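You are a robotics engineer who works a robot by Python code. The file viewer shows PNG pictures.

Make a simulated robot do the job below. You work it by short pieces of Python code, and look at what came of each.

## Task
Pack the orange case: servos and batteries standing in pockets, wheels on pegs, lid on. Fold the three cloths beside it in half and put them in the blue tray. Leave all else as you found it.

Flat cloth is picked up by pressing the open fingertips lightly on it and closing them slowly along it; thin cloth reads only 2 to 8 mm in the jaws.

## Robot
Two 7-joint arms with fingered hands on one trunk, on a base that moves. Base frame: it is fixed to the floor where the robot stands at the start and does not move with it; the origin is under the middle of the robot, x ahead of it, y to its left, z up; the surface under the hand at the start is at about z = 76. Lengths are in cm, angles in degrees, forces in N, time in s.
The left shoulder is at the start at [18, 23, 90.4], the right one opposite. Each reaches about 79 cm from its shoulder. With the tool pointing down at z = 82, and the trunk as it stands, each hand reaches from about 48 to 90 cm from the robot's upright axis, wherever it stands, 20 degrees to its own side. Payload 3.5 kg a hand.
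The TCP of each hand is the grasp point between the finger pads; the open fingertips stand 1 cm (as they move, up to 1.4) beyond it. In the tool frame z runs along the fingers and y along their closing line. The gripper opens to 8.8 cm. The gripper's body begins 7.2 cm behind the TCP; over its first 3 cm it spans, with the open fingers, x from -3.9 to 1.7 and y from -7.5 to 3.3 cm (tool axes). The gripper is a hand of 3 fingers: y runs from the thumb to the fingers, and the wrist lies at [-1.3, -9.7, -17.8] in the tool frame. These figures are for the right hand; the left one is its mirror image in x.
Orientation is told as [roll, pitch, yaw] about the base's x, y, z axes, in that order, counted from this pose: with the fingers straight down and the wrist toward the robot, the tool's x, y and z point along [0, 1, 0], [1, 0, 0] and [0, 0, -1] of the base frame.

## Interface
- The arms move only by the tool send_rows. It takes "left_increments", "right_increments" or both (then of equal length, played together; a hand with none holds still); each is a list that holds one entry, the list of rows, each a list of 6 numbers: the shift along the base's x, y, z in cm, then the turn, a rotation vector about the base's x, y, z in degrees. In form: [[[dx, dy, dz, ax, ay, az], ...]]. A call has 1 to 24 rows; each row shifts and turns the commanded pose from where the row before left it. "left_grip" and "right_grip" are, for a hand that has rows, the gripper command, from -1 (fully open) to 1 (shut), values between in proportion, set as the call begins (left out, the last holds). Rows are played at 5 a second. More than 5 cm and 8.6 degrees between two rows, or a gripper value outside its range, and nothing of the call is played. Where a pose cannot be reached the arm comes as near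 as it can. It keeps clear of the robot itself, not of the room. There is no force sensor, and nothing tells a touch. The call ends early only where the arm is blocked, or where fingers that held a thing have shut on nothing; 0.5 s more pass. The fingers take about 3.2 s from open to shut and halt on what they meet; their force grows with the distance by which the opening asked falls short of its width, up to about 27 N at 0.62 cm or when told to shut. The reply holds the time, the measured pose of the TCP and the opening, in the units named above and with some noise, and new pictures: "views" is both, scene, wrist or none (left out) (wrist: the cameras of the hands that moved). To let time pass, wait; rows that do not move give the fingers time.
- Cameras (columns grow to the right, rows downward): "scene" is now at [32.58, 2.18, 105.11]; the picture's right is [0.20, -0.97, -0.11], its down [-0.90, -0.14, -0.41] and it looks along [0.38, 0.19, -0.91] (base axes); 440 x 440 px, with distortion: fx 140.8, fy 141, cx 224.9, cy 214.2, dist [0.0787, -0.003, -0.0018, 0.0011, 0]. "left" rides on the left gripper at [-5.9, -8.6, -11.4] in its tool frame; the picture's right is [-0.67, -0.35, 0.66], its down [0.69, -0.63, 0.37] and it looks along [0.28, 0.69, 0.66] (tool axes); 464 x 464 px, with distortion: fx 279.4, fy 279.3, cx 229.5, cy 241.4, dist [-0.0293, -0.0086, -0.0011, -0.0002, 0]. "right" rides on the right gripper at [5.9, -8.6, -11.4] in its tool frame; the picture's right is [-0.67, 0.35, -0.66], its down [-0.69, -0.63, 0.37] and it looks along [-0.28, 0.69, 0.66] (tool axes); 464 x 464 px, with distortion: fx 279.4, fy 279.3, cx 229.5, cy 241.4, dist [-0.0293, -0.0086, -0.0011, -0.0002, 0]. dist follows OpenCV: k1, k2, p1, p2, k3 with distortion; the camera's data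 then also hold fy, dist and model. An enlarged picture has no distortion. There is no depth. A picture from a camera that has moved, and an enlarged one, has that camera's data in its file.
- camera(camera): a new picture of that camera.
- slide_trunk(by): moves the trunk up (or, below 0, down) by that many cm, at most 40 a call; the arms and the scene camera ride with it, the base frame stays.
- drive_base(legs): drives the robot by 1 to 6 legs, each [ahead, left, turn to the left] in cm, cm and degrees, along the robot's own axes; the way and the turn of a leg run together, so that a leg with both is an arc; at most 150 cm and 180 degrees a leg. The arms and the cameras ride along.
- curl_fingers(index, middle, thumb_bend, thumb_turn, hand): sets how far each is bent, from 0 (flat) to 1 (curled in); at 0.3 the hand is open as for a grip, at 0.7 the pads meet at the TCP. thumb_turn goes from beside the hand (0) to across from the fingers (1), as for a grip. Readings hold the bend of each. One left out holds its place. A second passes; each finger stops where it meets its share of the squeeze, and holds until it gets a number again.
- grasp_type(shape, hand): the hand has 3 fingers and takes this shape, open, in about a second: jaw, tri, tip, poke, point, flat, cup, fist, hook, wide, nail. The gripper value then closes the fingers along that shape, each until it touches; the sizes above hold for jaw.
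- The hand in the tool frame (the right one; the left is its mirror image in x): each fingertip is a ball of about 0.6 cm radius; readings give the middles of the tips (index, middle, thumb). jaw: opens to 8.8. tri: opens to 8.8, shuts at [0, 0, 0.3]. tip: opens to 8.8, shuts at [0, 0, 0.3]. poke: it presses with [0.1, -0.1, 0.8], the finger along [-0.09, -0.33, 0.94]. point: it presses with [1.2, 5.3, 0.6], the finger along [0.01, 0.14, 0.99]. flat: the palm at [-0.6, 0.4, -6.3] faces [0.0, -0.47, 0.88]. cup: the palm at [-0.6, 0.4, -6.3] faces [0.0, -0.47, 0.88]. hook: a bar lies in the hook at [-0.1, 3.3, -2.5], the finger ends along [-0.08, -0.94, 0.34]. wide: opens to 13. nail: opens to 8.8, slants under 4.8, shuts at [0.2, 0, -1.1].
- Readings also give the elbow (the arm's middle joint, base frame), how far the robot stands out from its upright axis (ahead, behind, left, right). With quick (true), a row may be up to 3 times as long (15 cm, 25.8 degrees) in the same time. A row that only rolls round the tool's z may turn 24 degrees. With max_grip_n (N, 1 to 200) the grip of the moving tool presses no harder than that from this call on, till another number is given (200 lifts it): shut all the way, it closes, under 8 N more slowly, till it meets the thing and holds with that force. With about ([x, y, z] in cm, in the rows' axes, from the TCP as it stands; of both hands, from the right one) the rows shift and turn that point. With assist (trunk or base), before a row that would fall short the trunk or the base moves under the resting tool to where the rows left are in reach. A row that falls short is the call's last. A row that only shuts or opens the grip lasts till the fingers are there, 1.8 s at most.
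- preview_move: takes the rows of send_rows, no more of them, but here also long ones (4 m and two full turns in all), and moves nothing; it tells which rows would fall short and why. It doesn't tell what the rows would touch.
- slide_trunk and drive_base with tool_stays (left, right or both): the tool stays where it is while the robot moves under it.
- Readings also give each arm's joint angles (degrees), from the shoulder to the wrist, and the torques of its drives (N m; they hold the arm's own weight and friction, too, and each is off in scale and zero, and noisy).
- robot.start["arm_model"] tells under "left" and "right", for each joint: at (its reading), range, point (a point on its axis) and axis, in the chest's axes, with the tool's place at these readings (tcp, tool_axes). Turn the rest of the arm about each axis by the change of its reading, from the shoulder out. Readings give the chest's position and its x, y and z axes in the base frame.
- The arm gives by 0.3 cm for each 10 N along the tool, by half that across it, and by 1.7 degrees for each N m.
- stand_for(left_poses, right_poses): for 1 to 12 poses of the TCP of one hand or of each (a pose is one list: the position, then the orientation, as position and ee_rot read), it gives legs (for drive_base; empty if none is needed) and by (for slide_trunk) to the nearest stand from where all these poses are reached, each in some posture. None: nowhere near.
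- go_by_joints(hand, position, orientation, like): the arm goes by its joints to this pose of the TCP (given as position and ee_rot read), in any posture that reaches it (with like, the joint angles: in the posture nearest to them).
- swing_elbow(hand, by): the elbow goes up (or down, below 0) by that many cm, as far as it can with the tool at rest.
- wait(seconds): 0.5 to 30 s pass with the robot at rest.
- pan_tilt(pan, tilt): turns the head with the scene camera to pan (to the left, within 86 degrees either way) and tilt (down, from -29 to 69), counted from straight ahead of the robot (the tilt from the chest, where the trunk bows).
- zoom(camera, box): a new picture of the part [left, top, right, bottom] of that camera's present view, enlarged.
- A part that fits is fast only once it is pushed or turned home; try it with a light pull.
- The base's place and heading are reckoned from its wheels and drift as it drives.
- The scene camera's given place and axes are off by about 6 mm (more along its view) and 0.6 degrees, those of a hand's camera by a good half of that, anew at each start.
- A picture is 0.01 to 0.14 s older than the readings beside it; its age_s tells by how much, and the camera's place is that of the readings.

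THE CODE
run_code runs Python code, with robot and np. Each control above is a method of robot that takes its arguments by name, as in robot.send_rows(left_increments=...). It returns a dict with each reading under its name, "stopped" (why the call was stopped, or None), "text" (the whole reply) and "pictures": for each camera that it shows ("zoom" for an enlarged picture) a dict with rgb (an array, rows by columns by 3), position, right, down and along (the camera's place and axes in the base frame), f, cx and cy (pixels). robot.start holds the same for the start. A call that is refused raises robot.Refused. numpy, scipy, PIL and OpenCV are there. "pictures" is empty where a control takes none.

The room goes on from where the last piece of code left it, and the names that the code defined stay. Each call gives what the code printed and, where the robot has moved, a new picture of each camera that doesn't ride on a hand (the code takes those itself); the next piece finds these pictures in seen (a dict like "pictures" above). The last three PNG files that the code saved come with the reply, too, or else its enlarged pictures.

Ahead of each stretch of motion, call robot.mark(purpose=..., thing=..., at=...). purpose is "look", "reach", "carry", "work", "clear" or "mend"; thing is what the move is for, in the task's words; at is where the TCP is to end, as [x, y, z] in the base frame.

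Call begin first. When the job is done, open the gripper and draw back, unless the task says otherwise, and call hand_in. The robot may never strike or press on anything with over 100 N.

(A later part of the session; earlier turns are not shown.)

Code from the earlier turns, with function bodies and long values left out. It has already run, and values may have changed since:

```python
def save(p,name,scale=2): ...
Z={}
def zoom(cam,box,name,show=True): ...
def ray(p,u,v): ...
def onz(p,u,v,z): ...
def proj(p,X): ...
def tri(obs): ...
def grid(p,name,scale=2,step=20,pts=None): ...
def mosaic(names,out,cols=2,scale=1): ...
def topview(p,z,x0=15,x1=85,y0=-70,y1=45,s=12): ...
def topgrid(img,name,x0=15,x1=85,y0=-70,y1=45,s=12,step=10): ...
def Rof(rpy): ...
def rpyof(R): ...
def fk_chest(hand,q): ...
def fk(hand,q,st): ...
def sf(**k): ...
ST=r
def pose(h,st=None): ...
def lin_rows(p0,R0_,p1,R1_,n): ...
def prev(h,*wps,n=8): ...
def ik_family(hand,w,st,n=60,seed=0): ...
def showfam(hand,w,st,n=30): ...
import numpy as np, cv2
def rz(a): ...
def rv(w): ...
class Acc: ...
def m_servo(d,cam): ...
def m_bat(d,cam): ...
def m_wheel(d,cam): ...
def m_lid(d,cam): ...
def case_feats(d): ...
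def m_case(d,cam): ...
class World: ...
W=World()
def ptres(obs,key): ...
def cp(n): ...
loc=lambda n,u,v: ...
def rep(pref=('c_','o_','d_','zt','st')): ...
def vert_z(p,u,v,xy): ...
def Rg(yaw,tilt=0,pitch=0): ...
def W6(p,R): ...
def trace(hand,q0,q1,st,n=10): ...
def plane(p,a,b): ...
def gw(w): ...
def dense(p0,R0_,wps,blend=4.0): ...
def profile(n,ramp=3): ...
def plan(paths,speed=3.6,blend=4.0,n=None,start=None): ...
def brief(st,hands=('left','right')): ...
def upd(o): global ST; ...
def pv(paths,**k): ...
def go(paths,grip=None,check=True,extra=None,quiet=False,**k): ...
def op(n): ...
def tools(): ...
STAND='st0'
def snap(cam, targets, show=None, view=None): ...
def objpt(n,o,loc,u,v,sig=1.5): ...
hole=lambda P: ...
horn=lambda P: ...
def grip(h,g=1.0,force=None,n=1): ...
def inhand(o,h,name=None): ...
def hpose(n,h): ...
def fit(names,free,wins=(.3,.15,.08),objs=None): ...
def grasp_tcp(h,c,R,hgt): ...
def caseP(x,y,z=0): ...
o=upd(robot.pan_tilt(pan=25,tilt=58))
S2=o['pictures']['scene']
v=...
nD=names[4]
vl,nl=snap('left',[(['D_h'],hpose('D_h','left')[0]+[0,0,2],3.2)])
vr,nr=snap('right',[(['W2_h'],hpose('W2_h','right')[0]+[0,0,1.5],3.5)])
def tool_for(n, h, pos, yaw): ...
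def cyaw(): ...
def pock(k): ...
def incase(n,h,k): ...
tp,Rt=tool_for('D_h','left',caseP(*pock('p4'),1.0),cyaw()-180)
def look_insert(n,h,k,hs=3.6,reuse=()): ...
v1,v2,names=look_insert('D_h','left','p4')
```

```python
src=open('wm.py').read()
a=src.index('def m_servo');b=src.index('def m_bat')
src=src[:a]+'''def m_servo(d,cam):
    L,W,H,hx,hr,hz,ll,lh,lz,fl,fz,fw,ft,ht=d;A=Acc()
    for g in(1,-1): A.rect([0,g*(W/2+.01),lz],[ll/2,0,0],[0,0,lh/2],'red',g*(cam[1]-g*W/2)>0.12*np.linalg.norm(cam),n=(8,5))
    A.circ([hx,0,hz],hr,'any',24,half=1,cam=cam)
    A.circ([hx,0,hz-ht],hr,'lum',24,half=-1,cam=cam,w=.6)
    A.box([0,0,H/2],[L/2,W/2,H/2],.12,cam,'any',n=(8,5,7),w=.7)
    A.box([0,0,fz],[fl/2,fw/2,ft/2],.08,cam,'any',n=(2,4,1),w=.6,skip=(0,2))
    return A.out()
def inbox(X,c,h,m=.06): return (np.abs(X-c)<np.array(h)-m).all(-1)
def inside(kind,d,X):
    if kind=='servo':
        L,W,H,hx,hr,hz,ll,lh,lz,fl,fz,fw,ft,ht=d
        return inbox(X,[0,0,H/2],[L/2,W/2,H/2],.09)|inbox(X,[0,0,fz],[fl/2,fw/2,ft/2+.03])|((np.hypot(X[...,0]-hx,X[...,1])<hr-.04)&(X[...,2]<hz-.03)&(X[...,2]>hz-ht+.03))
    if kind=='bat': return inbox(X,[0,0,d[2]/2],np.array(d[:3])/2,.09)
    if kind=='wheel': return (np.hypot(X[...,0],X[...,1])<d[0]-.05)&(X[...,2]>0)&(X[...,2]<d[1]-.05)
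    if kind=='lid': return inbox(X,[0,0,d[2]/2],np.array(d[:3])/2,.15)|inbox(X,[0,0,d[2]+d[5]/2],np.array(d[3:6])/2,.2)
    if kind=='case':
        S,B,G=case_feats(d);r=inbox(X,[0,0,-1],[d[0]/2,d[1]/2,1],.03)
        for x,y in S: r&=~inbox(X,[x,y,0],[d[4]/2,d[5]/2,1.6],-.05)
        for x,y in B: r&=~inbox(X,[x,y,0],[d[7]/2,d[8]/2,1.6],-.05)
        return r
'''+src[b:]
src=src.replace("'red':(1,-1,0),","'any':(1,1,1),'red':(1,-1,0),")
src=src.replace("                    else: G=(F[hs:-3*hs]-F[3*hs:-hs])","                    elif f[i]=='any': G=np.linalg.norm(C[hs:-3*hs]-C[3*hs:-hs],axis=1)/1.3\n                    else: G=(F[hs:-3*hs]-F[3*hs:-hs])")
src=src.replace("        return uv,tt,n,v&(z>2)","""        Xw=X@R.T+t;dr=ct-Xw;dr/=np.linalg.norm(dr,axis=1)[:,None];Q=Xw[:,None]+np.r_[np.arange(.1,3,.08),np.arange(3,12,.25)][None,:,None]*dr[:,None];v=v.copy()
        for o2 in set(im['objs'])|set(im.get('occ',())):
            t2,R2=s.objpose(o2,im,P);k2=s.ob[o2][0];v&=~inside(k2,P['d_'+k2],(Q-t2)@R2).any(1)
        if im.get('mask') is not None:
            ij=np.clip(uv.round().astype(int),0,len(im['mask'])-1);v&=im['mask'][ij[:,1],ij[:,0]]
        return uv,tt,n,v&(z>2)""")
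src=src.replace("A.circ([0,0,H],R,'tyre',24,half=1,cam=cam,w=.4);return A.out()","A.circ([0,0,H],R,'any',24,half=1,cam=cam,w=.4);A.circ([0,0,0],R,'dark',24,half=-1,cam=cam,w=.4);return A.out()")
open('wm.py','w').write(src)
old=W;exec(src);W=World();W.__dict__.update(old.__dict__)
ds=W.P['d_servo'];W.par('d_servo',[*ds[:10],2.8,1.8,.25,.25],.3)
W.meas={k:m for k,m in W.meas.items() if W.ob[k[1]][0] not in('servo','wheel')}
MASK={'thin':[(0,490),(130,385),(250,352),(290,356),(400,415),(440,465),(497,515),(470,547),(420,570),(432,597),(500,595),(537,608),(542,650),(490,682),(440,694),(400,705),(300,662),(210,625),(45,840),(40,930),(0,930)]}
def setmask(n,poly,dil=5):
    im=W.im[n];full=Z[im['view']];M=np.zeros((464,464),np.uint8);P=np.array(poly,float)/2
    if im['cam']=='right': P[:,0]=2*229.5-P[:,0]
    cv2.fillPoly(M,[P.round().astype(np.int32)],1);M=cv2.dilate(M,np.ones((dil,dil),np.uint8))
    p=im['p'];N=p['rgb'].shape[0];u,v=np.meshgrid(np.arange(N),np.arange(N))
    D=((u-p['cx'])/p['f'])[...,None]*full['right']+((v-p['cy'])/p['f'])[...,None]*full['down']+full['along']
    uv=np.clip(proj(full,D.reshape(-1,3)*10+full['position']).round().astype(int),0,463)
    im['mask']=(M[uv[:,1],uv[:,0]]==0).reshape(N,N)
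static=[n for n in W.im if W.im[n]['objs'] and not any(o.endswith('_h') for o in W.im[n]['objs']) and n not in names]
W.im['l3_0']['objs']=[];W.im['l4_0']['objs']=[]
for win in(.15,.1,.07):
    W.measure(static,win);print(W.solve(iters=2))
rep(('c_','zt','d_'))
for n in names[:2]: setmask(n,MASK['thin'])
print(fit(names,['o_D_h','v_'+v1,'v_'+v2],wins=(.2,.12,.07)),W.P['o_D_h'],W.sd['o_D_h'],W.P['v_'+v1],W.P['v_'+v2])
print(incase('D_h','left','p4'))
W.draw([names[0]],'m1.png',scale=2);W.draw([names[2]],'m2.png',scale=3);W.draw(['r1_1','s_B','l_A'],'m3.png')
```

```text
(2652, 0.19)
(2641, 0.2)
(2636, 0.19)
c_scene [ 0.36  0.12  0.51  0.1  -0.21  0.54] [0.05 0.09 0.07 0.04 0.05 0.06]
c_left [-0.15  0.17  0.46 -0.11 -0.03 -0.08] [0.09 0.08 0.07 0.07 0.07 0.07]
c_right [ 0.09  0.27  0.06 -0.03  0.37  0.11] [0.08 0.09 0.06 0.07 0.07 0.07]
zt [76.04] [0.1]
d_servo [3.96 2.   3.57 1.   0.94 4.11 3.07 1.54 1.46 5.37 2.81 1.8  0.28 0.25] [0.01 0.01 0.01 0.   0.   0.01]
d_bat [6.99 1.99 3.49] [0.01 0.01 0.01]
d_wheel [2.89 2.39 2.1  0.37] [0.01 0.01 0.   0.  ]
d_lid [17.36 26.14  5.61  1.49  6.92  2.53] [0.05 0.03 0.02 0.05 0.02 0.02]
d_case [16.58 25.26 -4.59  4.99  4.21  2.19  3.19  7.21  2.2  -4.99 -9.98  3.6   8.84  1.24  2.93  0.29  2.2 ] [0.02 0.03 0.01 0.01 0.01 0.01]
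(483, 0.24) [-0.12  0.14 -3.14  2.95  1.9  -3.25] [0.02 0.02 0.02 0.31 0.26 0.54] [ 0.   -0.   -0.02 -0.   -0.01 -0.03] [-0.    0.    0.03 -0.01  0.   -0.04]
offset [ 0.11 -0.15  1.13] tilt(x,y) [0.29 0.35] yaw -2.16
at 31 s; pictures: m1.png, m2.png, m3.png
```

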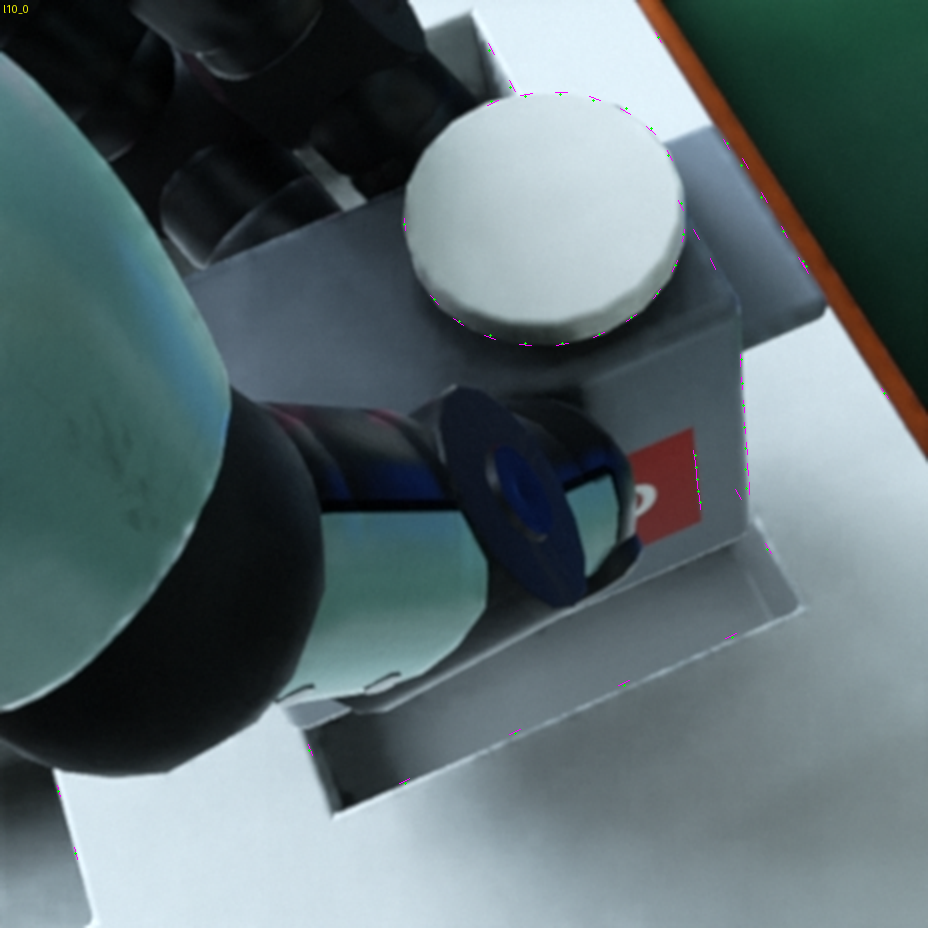

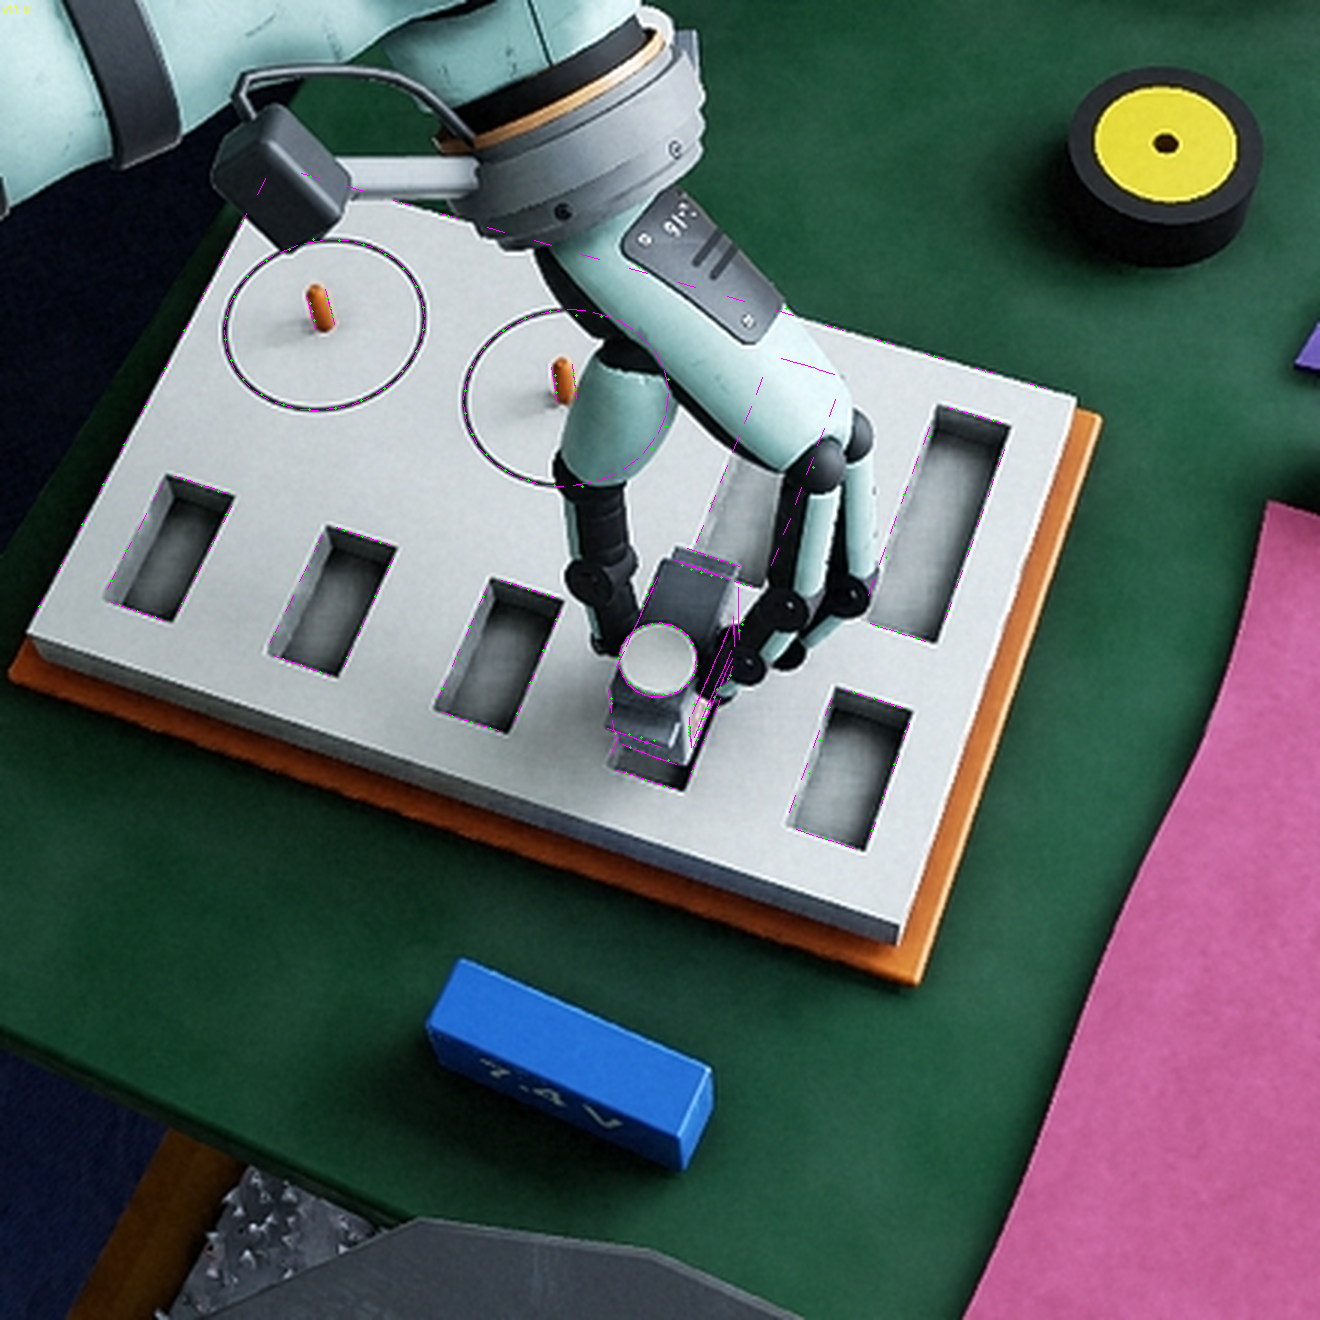

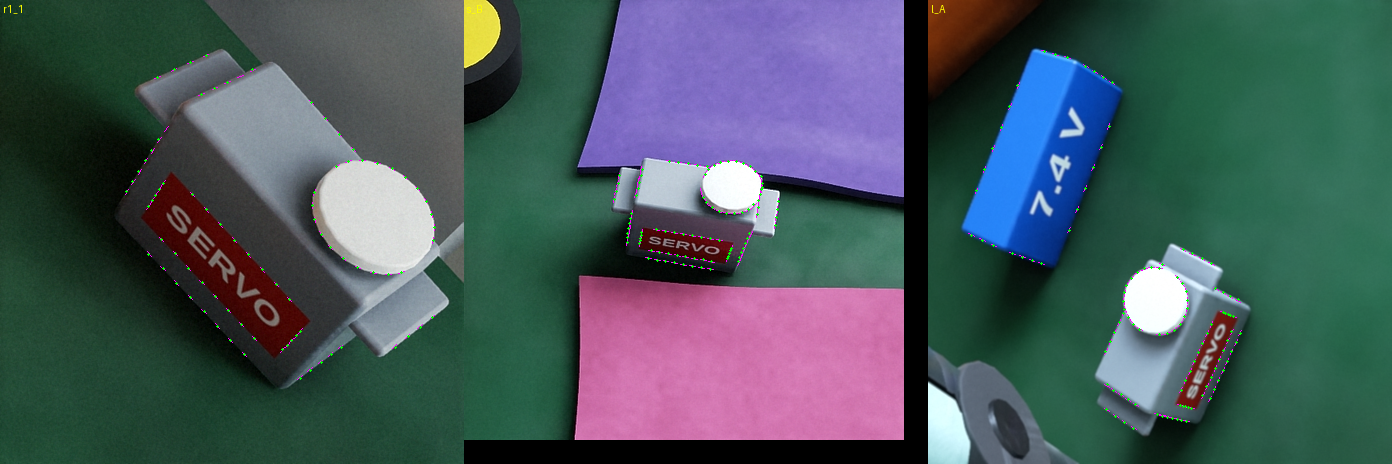

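```python
src=open('wm.py').read()
src=src.replace("s.seg(c+g*e2-e1,c+g*e2+e1,g*e2,v,f,n[0],w=w)","s.seg(c+g*e2-e1,c+g*e2+e1,g*e2,v,f,n[0],m=.06,w=w)").replace("u,vis,f,n[k],m=.2,w=w)","u,vis,f,n[k],m=.05 if n[k]>4 else .2,w=w)")
src=src.replace("'red',g*(cam[1]-g*W/2)>0.12*np.linalg.norm(cam),n=(8,5))","'red',g*(cam[1]-g*W/2)>0.3*np.linalg.norm(cam),n=(12,5))").replace("n=(8,5,7),w=.7)","n=(12,5,7),w=.7)")
src=src.replace("    return A.out()\ndef inbox","    for g in(1,-1): A.box([g*(fl/2-.45),0,fz],[.4,fw/2,ft/2],.08,cam,'any',n=(3,1,1),w=.6,skip=(1,2))\n    return A.out()\ndef inbox")
src=src.replace("A.box([0,0,d[2]/2],np.array(d[:3])/2,.13,cam,'blue',n=(6,3,4))","A.box([0,0,d[2]/2],np.array(d[:3])/2,.13,cam,'blue',n=(16,6,8))")
open('wm.py','w').write(src)
def reload_wm():
    global W
    old=W;exec(open('wm.py').read(),globals());W=World();W.__dict__.update(old.__dict__)
reload_wm();W.meas={}
static=[n for n in W.im if W.im[n]['objs'] and not any(o.endswith('_h') for o in W.im[n]['objs']) and n not in names]
W.measure(static,.08)
keep=[k for k in W.P if not k.endswith('_h')]
print(W.solve(free=keep,iters=2))
MASK['thin']=[(0,490),(130,385),(250,352),(290,356),(300,440),(330,478),(380,520),(412,565),(432,600),(500,598),(533,610),(538,645),(515,662),(470,680),(440,690),(400,703),(300,660),(210,622),(45,840),(40,930),(0,930)]
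for n in names[:2]: setmask(n,MASK['thin'],3)
print(fit(names,['o_D_h','v_'+v1,'v_'+v2],wins=(.12,.07,.05)),W.P['o_D_h'],W.sd['o_D_h'])
print(incase('D_h','left','p4'))
W.draw([names[0]],'m1.png',scale=2)
p,R=pose('left');cs=cp(names[2])
def ontool(c,u,v,x,h='left'):
    p,R=pose(h);o,d=ray(c,u,v);o=R.T@(o-p);d=R.T@d;return o+d*(x-o[0])/d[0]
for nm,u,v_,x in [('iDIP',750,667,-1.1),('iPIP',788,607,-1.1),('iPIP out',809,612,-.6),('iMCP',820,463,-.8),('mDIP',790,655,.4),('mPIP',850,597,.5),('mPIP out',871,600,1),('mMCP',855,440,1.2),('tIP',585,580,-.7),('tIP out',565,578,-.3),('tMCP',590,475,0),('tMCP out',553,470,0),('ttip out',590,643,0)]:
    print(nm,ontool(cs,u/3,v_/3,x))
```

```text
(3111, 0.2)
(514, 0.25) [-0.17  0.1  -3.14  2.87  2.48 -0.82] [0.01 0.01 0.01 0.2  0.22 0.28]
offset [ 0.14 -0.11  1.14] tilt(x,y) [-0.29  0.26] yaw 0.25
iDIP [-1.1   2.18 -0.69]
iPIP [-1.1   2.72 -2.71]
iPIP out [-0.6   3.2  -2.43]
iMCP [-0.8   2.57 -6.63]
mDIP [ 0.4   2.92 -0.39]
mPIP [ 0.5   3.99 -2.51]
mPIP out [ 1.    4.48 -2.29]
mMCP [ 1.2   3.06 -6.4 ]
tIP [-0.7  -2.41 -1.4 ]
tIP out [-0.3 -3.  -1. ]
tMCP [ 0.   -2.96 -3.94]
tMCP out [ 0.   -3.9  -3.76]
ttip out [ 0.   -2.08  0.87]
at 31 s; pictures: m1.png
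```

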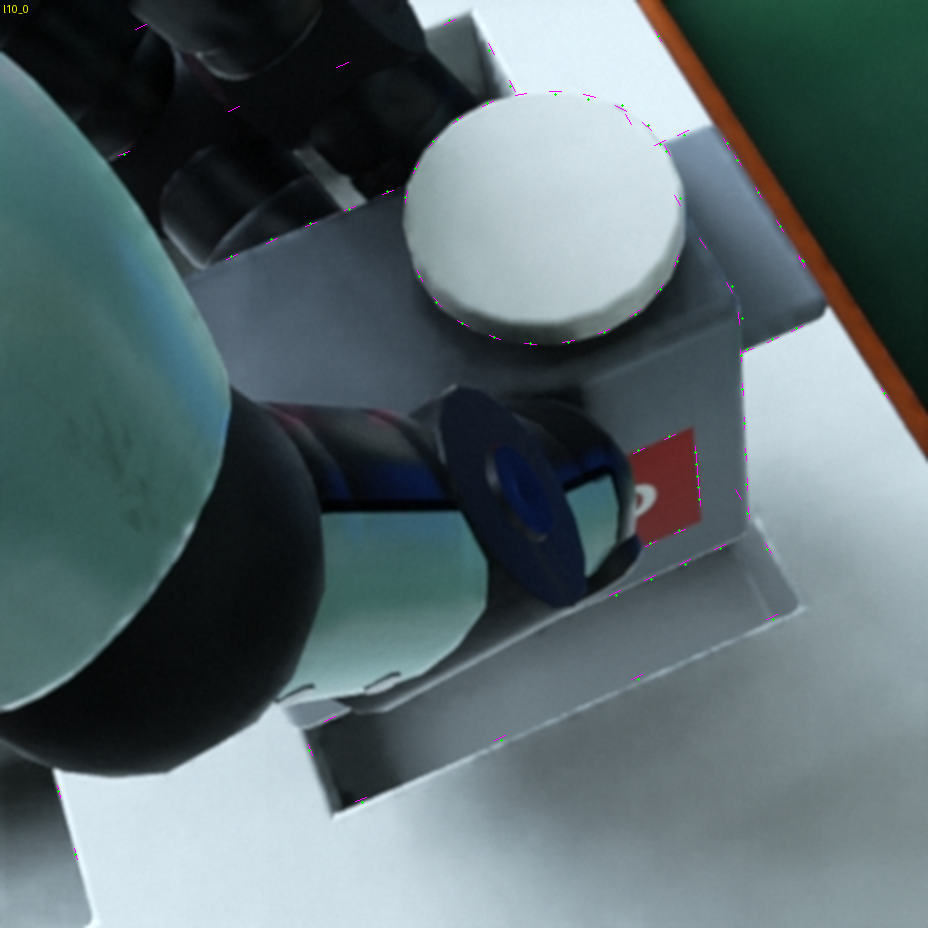

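```python
def place_to(n,h,k,z,yaw,speed=.6,via=None,quiet=False):
    tp,Rt=tool_for(n,h,caseP(*pock(k),z),yaw);w=[(tp,Rt)]
    if via is not None: w=[tool_for(n,h,caseP(*pock(k),via),yaw)]+w
    go({h:w},speed=speed,blend=.3,quiet=quiet);print(incase(n,h,k))
place_to('D_h','left','p4',.2,cyaw()-180,via=.7)
```

```text
t=31.5 stopped=None
 left p=[33.55, 15.43, 81.7] r=[-32.6, 2.5, -85.2] w=1.61 q=[28, 36, -36, 85, 122, -104, -11] el=[18.3, 39.2, 99.8]
  err left [-0.02 -0.   -0.03] [-0.35 -0.22 -0.24]
offset [-0.   -0.02  0.17] tilt(x,y) [-0.19  0.37] yaw -0.24
at 32 s; pictures: scene
```

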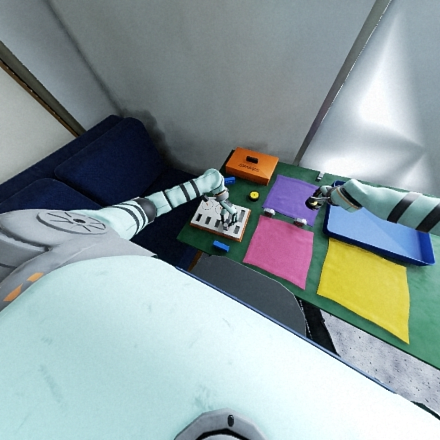

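```python
def down(h,dz,speed=.5,dxy=(0,0)):
    p,R=pose(h);return go({h:[(p+[dxy[0],dxy[1],-dz],R)]},speed=speed)
def relook(n,h,k,mask='thin',wins=(.2,.1,.06),show=True,free=()):
    v1,v2,names=look_insert(n,h,k)
    if mask:
        for q in names[:2]: setmask(q,MASK[mask],3)
    o=fit(names,['o_'+n,'v_'+v1,'v_'+v2,*free],wins=wins);print(o,W.P['o_'+n],W.sd['o_'+n],'views',W.P['v_'+v1],W.P['v_'+v2]);print(incase(n,h,k))
    if show: W.draw([names[0],names[2]],'m1.png',scale=2) 
    return names
down('left',1.6);print(incase('D_h','left','p4'))
names=relook('D_h','left','p4')
```

```text
t=33.0 stopped=None
 left p=[33.51, 15.42, 80.15] r=[-32.6, 2.5, -85.2] w=1.63 q=[28, 35, -36, 83, 120, -104, -14] el=[18.1, 38.5, 99.3]
  err left [-0.04 -0.01  0.05] [0. 0. 0.]
offset [-0.05 -0.03 -1.38] tilt(x,y) [-0.19  0.37] yaw -0.24
(449, 0.22) [-0.17  0.07 -3.11  2.61  2.24 -0.42] [0.02 0.03 0.02 0.44 0.3  0.32] views [ 0.01 -0.   -0.03 -0.02 -0.01 -0.04] [ 0.    0.01  0.01 -0.01  0.   -0.03]
offset [-0.04 -0.   -1.36] tilt(x,y) [0.06 0.11] yaw 0.16
at 33 s; pictures: scene, m1.png
```

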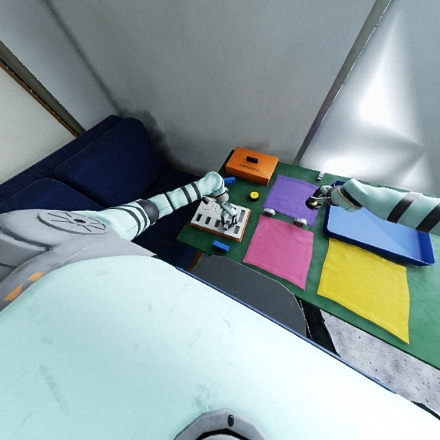

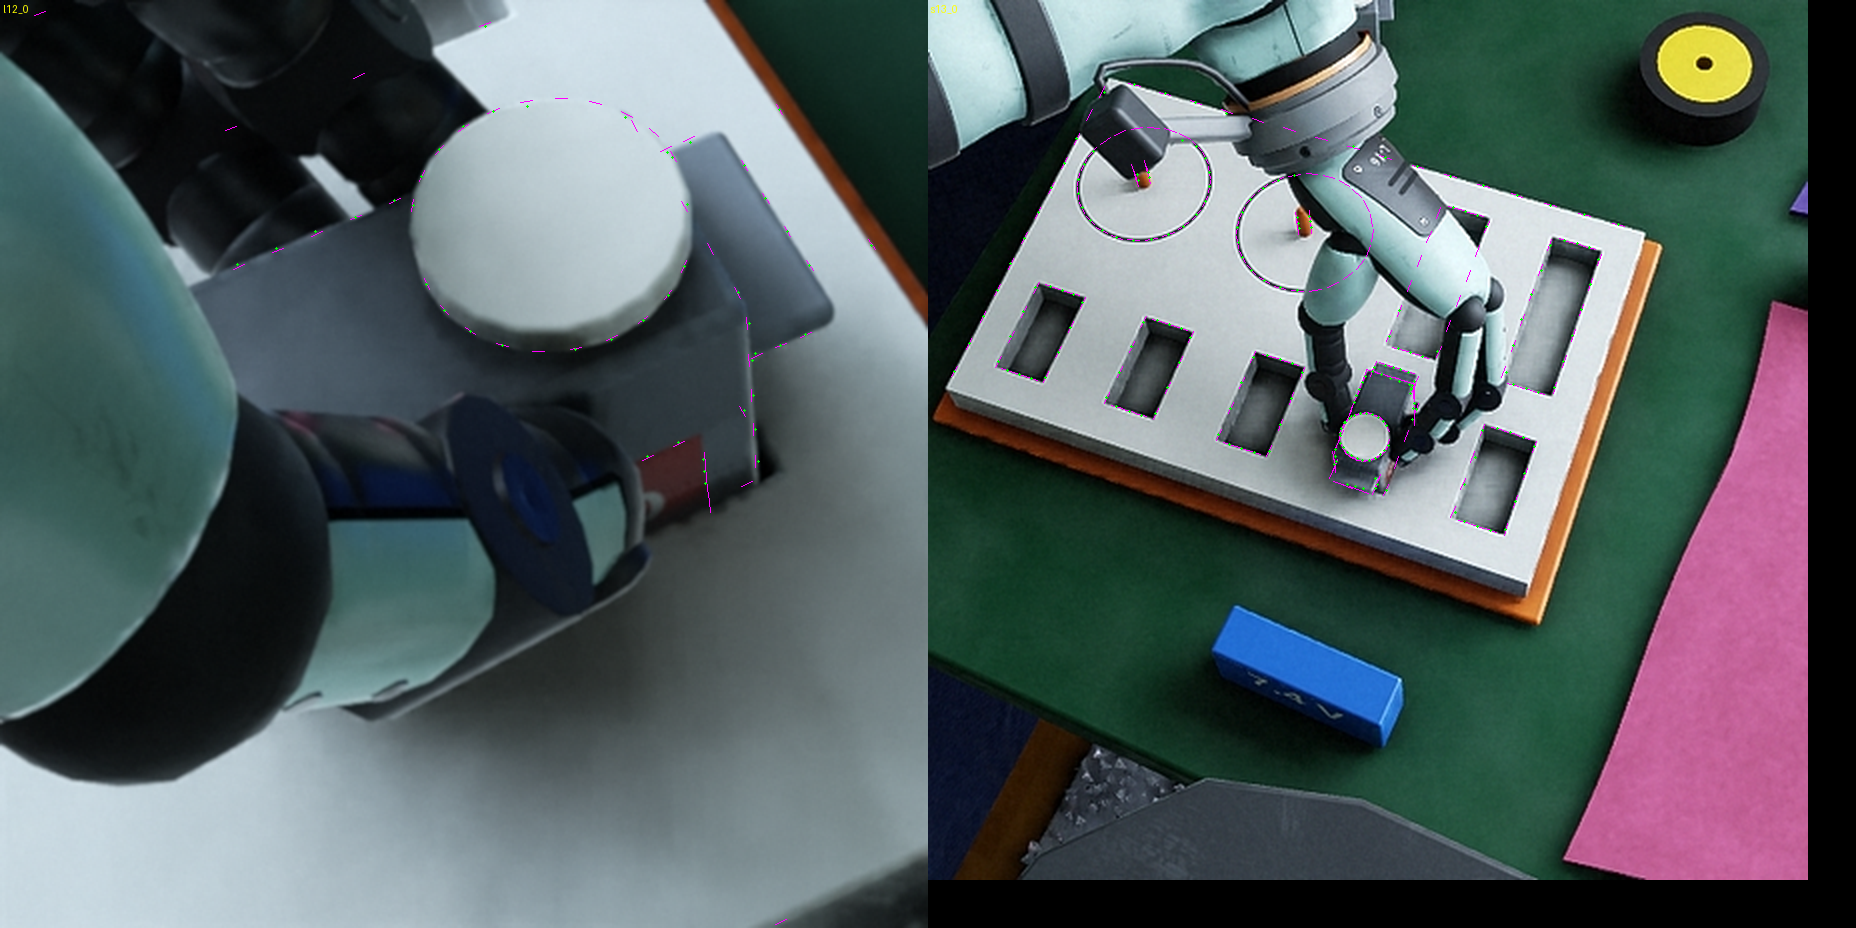

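```python
robot.mark(purpose='clear',thing='servo',at=[33.5,15.4,86.0])
grip('left',gw(3.2))
p,R=pose('left');b=op('bat2')
for tilt in(0,-15,-25,-35):
  for yw in (0,-10):
    Rb=Rg(yw,tilt);tp=grasp_tcp('left',b,Rb,2.7)
    print(tilt,yw,pv({'left':[(p+[0,0,5],R),(tp+[2,1,7],Rg(-25,tilt)),(tp+[0,0,4],Rb),(tp,Rb)]}))
for k in('p1','p3','p5'):
    X=caseP(*pock(k),1.7);print(k,prev('right',W6(X,Rg(94,-20)))[:330])
for yw in(5,15,25,35):
    print(yw,pv({'right':[([45,0,90],Rg(yw)),([41.3,22.3,84],Rg(yw)),([41.3,22.3,80.3],Rg(yw))]}))
```

```text
t=34.2 stopped=None
 left p=[33.51, 15.42, 80.15] r=[-32.5, 2.6, -85.2] w=3.02 q=[28, 35, -36, 83, 120, -104, -14] el=[18.1, 38.5, 99.3] [[-0.54, 2.25, 0.43], [1.0, 2.23, 0.31], [0.1, -2.34, 0.17]]
0 0 (20, 'every row is in reach')
0 -10 (18, 'every row is in reach')
-15 0 (19, 'every row is in reach')
-15 -10 (18, 'every row is in reach')
-25 0 (19, 'every row is in reach')
-25 -10 (17, 'every row is in reach')
-35 0 (19, 'every row is in reach')
-35 -10 (17, 'every row is in reach')
p1 right hand would fall short: row 2, 3, 4, 5, 6, 7, 8 (row 2: joint 5 at its end (1 is at the shoulder); short by 1.9 cm and 3.0 degrees; no clear posture reaches the last pose from here; it does with the base 7.1 cm ahead and 7.1 to the left; it does with the tool turned by [14.0, 1.0, 5.0] degrees about the base axes; with assi
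p3 right hand would fall short: row 2, 3, 4, 5, 6, 7, 8 (row 2: joint 5 at its end (1 is at the shoulder); short by 2.4 cm and 5.0 degrees; another posture of the arm reaches the last pose; with assist the robot looks for a place from which the rows are in reach)
right fingertips at the last pose, as now bent (base frame): [[32.7, 
p5 right hand would fall short: row 2, 3, 4, 5, 6, 7, 8 (row 2: joint 5 at its end (1 is at the shoulder); short by 2.0 cm and 5.0 degrees; another posture of the arm reaches the last pose; with assist the robot looks for a place from which the rows are in reach)
right fingertips at the last pose, as now bent (base frame): [[33.5, 
5 (16, 'right hand would fall short: row 13, 14 (row 13: the arm would meet the other arm; short by 2.6 cm and 0.0 degrees; the last pose is in reach with the trunk moved by -15.0 cm; with assist the robot looks for a place from which the rows are in reach)')
15 (16, 'right hand would fall short: row 13, 14 (row 13: the arm would meet the other arm; short by 2.9 cm and 0.0 degrees; the last pose is in reach with the trunk moved by -15.0 cm; with assist the robot looks for a place from which the rows are in reach)')
25 (16, 'right hand would fall short: row 13, 14 (row 13: the arm would meet the other arm; short by 3.3 cm and 0.0 degrees; another posture of the arm reaches the last pose; with assist the robot looks for a place from which the rows are in reach)')
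35 (16, 'right hand would fall short: row 13, 14 (row 13: the arm would meet the other arm; short by 3.4 cm and 0.0 degrees; another posture of the arm reaches the last pose; with assist the robot looks for a place from which the rows are in reach)')
at 34 s; pictures: scene
```

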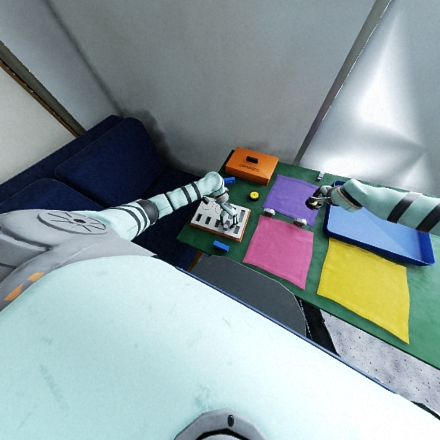

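```python
Lf=robot.camera(camera='left')['pictures']['left'];save(Lf,'m1.png')
zoom('scene',[170,220,320,370],'body')
```

```text
at 34 s; pictures: m1.png, body.png
```

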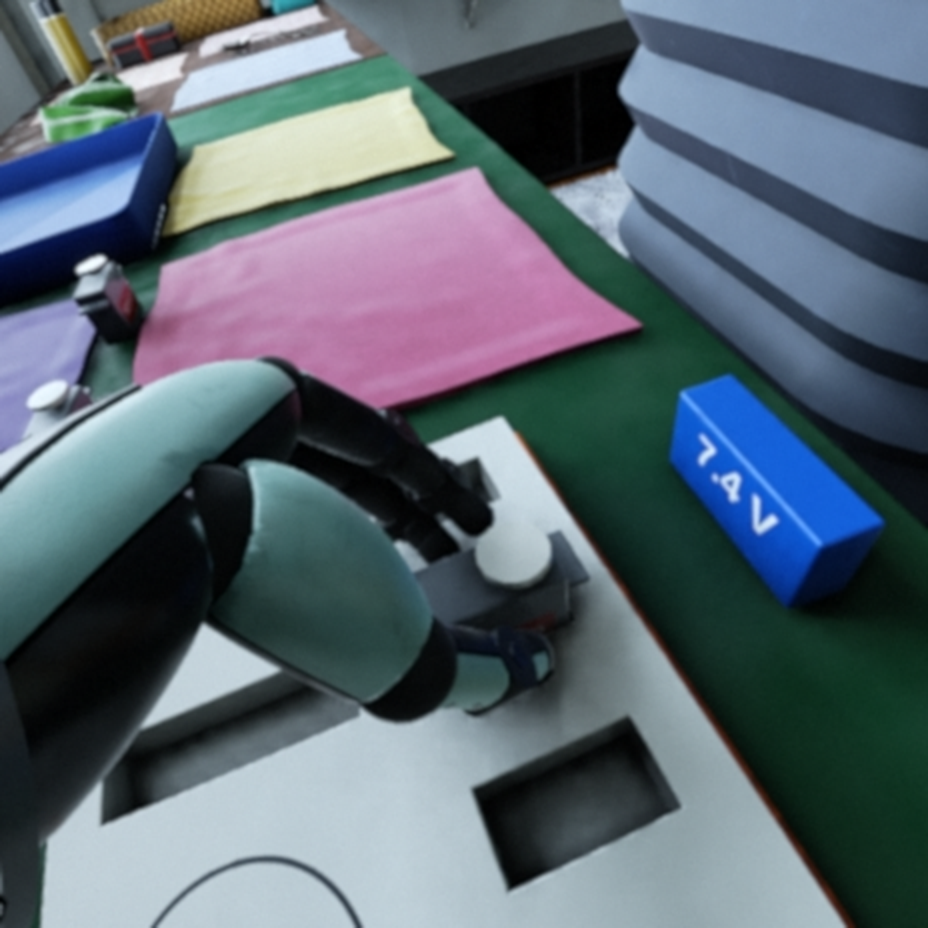

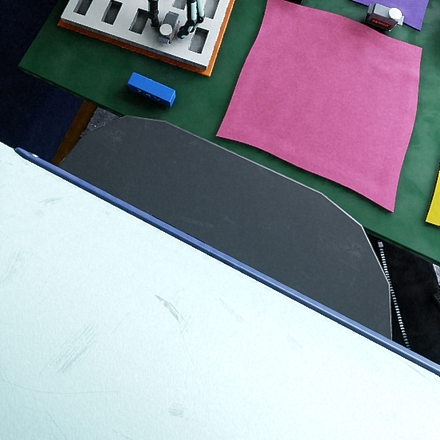

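```python
def placed(n,kind,k,yaw,z=None):
    X=caseP(*pock(k));zz=(W.P['o_case'][2]-1.45) if z is None else z
    W.add_obj(n,kind,[X[0],X[1],zz,0,0,yaw],[.3,.3,.5,4,4,3 if kind!='wheel' else 1e-6])
placed('Dp','servo','p4',cyaw()-180)
p,R=pose('left');Rb=Rg(W.P['o_bat2'][5]+90,-22);tp=grasp_tcp('left',op('bat2'),Rb,2.75)
robot.mark(purpose='reach',thing='near battery',at=list(map(float,tp)))
go({'left':[(p+[0,0,4.5],R),(tp+[3,1,7],Rg(-35,-25)),(tp+[0,0,4],Rb),(tp,Rb)]},grip={'left':gw(4.0)},blend=2.5)
v0,n0=snap('left',[(['bat2'],op('bat2')+[0,0,2],4.5)]);setmask(n0[0],MASK['thin'],3)
v2,n2=snap('scene',[(['Dp','case'],op('Dp'),5)])
print(fit(n2,['o_Dp','v_'+v2]),W.P['o_Dp'],incase('Dp','left','p4'))
W.draw(n0+n2,'m1.png')
```

```text
t=38.4 stopped=None
 left p=[23.94, 13.85, 79.03] r=[-22.1, 0.0, -0.3] w=3.77 q=[-31, 17, -22, 129, 26, -57, 39] el=[-12.9, 31.1, 96.6]
  err left [ 0.03 -0.11 -0.02] [-0.1  0.  -0.2]
(246, 0.18) [  33.75   15.58    0.47   -0.5     0.29 -175.01] offset [ 0.16  0.07 -1.89] tilt(x,y) [0.33 0.48] yaw 0.70
at 38 s; pictures: scene, m1.png
```

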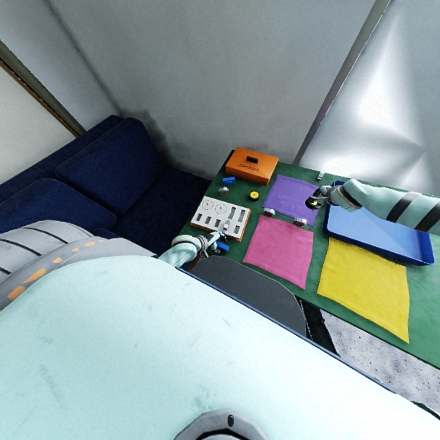

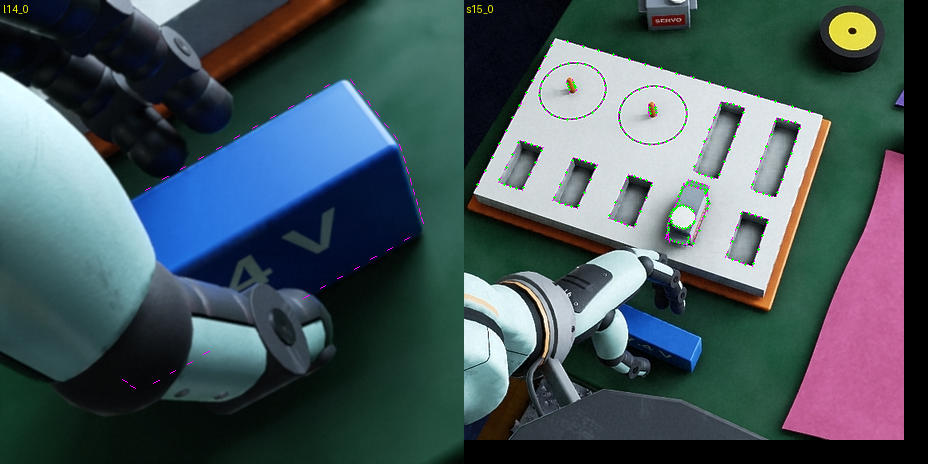

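```python
def pick_fit(o,h,hs=3.4,mask='thin',force=12):
    grip(h,1,force);n=inhand(o,h);X=op(o)+[0,0,1.8]
    v,n1=snap(h,[([n],X,hs)]);v2,n2=snap('scene',[([n],X,4)])
    if mask: setmask(n1[0],MASK[mask],3)
    print(fit(n1+n2,['o_'+n],wins=(.3,.15,.08)),W.P['o_'+n],W.sd['o_'+n]);W.draw(n1+n2,'m2.png')
    return n
def look_insert(n,h,k,hs=None):
    X=hpose(n,h)[0];hs=hs or {'servo':3.6,'bat':5,'wheel':4}[W.ob[n][0]]
    v1,n1=snap(h,[([n,'case'],X+[0,0,1.2],hs),(['case'],X+[0,0,-1],9)])
    v2,n2=snap('scene',[([n,'case'],X+[0,0,1],4),(['case'],op('case'),10)])
    for q in n1+n2: W.im[q]['occ']=[n]+[o for o in W.ob if o.endswith('p') and o!=n]
    return v1,v2,n1+n2
n=pick_fit('bat2','left',5)
p,R=pose('left');tp,Rt=tool_for(n,'left',caseP(*pock('b1'),1.0),cyaw()-180)
robot.mark(purpose='carry',thing='battery',at=list(map(float,tp-[0,0,2.4])))
go({'left':[(p+[.5,0,7],R),(np.array([33,15.5,p[2]+8]),Rg(-50,-22)),(tp+[0,0,3.7],Rt),(tp,Rt)]},speed=3.4,blend=2.5)
names=relook(n,'left','b1',wins=(.3,.15,.08,.05))
```

```text
t=39.9 stopped=None
 left p=[23.92, 13.86, 79.0] r=[-22.0, 0.1, -0.3] w=1.58 q=[-31, 17, -22, 129, 26, -57, 39] el=[-12.9, 31.1, 96.6] [[-0.54, 1.14, 0.23], [0.87, 1.13, 0.3], [0.01, -1.59, 0.17]]
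(73, 0.27) [-0.14 -0.13 -3.02  0.82  0.22  0.3 ] [0.01 0.01 0.02 0.2  0.24 0.16]
t=44.3 stopped=None
 left p=[41.21, 15.89, 82.42] r=[-22.4, 0.9, -85.9] w=1.42 q=[35, 32, -30, 75, 117, -105, -21] el=[21.7, 36.6, 100.5]
  err left [-0.04 -0.01  0.01] [-0.03  0.17  0.31]
(512, 0.22) [-0.11 -0.08 -3.03  1.09 -1.17  0.58] [0.01 0.01 0.01 0.2  0.22 0.12] views [ 0.01  0.03 -0.06 -0.   -0.04 -0.07] [ 0.    0.01  0.02 -0.01  0.   -0.03]
offset [-0.07 -0.06  1.  ] tilt(x,y) [1.56 0.29] yaw 0.60
at 44 s; pictures: scene, m2.png, m1.png
```

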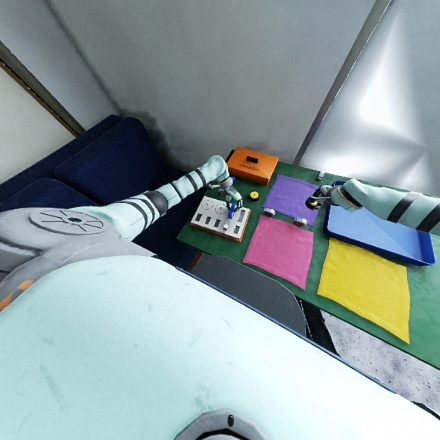

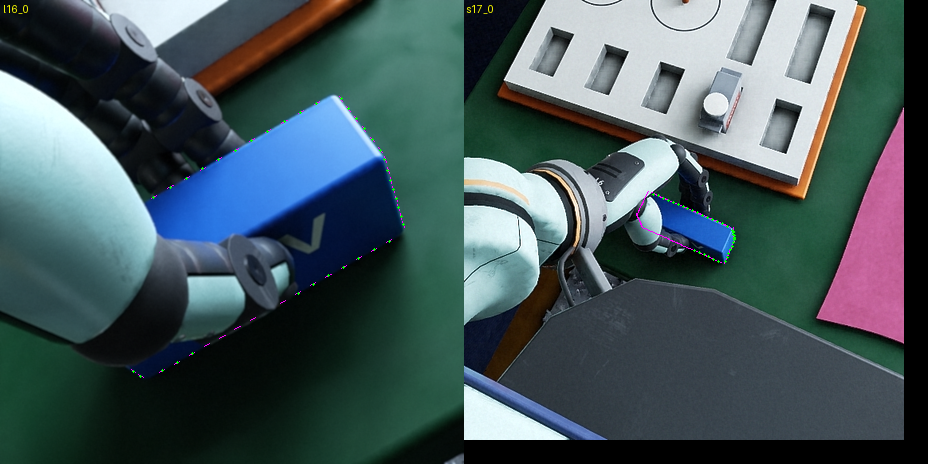

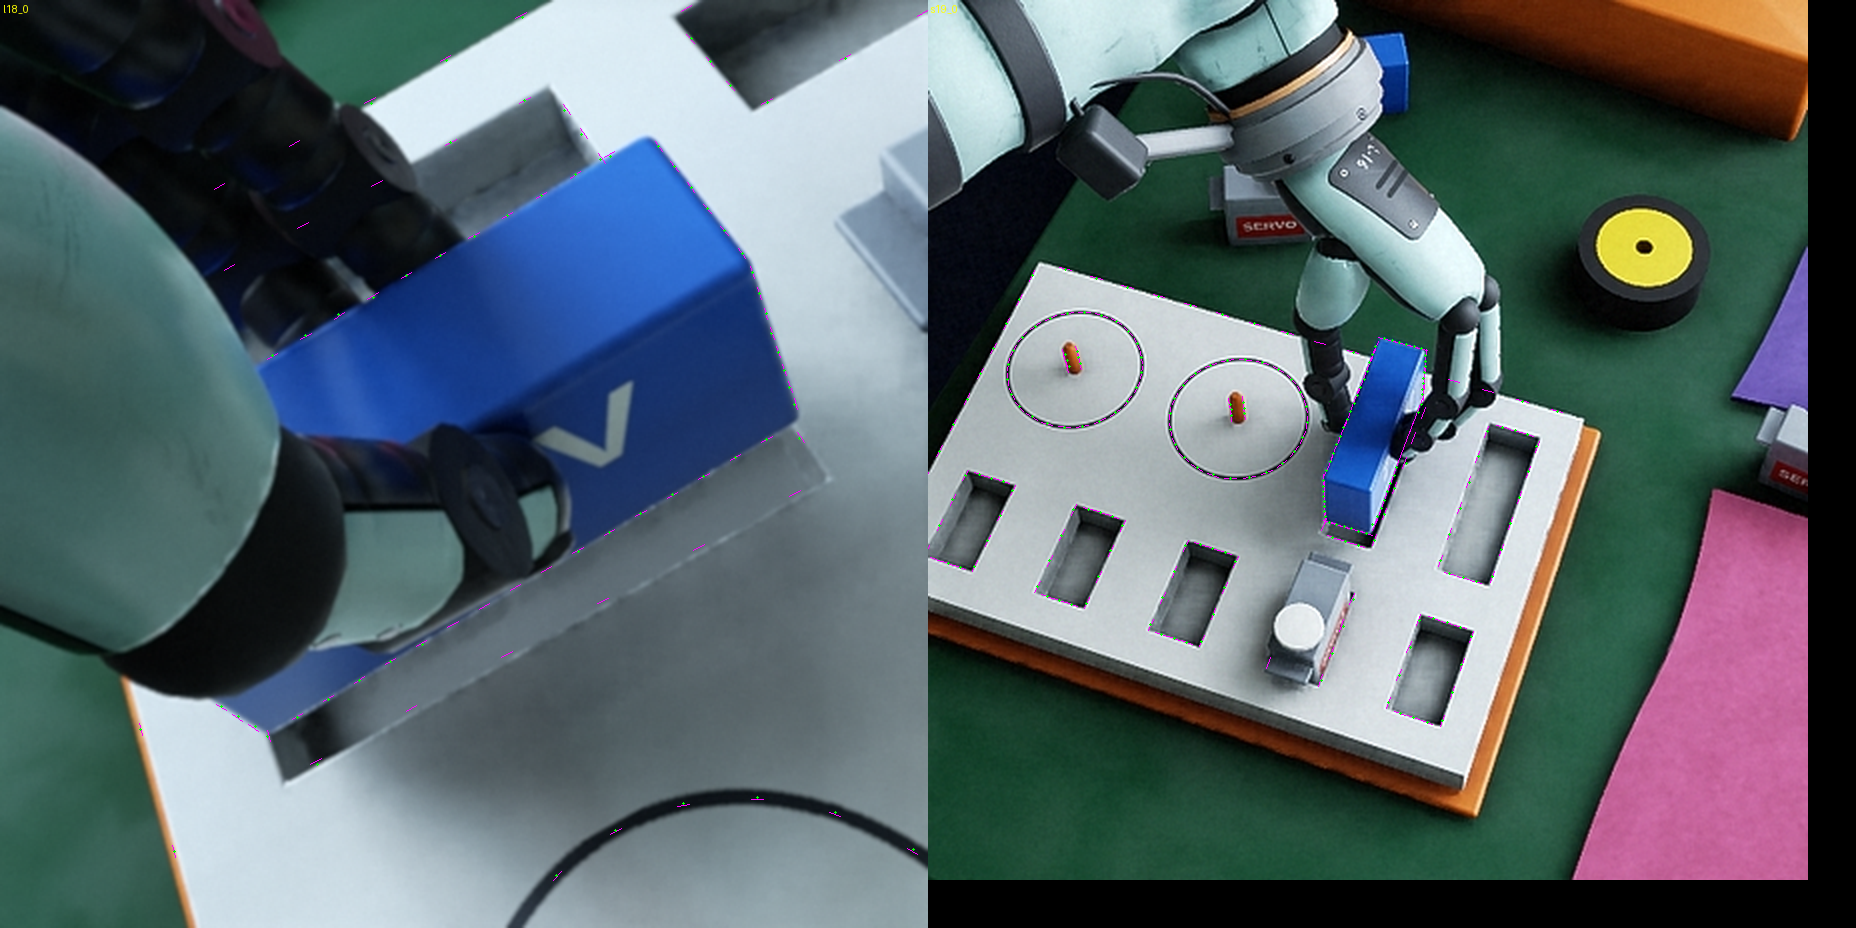

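```python
def offs(n,h,k):
    t,R=hpose(n,h);ct,cR=W.objpose('case');return cR.T@(t-ct)-[*pock(k),0]
def insert(n,h,k,yaw,z0=.2,z1=-1.42,via=.65,tol=.09):
    place_to(n,h,k,z0,yaw,via=via,quiet=True);e=offs(n,h,k)
    if np.abs(e[:2]).max()>tol: print('off, not inserted');return False
    p,R=pose(h);d=rz(cyaw())@[-e[0],-e[1],0]*.6
    go({h:[(p+d+[0,0,z1-e[2]],R)]},speed=.55);print(incase(n,h,k));return True
if insert('bat2_h','left','b1',cyaw()-180): names=relook('bat2_h','left','b1')
```

```text
offset [0.03 0.06 0.15] tilt(x,y) [-0.04 -0.  ] yaw -0.33
t=46.8 stopped=None
 left p=[41.21, 15.95, 80.05] r=[-20.8, 1.2, -86.9] w=1.42 q=[33, 29, -29, 72, 112, -105, -26] el=[21.2, 35.4, 99.6]
  err left [ 0.01 -0.    0.06] [ 0.  -0.  -0.1]
offset [ 0.02  0.02 -1.36] tilt(x,y) [-0.04 -0.  ] yaw -0.43
(477, 0.23) [-0.1  -0.14 -3.02 -0.1  -1.01  0.45] [0.02 0.01 0.01 0.32 0.33 0.16] views [ 0.01  0.02 -0.05 -0.   -0.   -0.06] [-0.    0.01  0.02 -0.01  0.   -0.04]
offset [ 0.01  0.07 -1.35] tilt(x,y) [-0.22 -1.19] yaw -0.55
at 47 s; pictures: scene, m1.png
```

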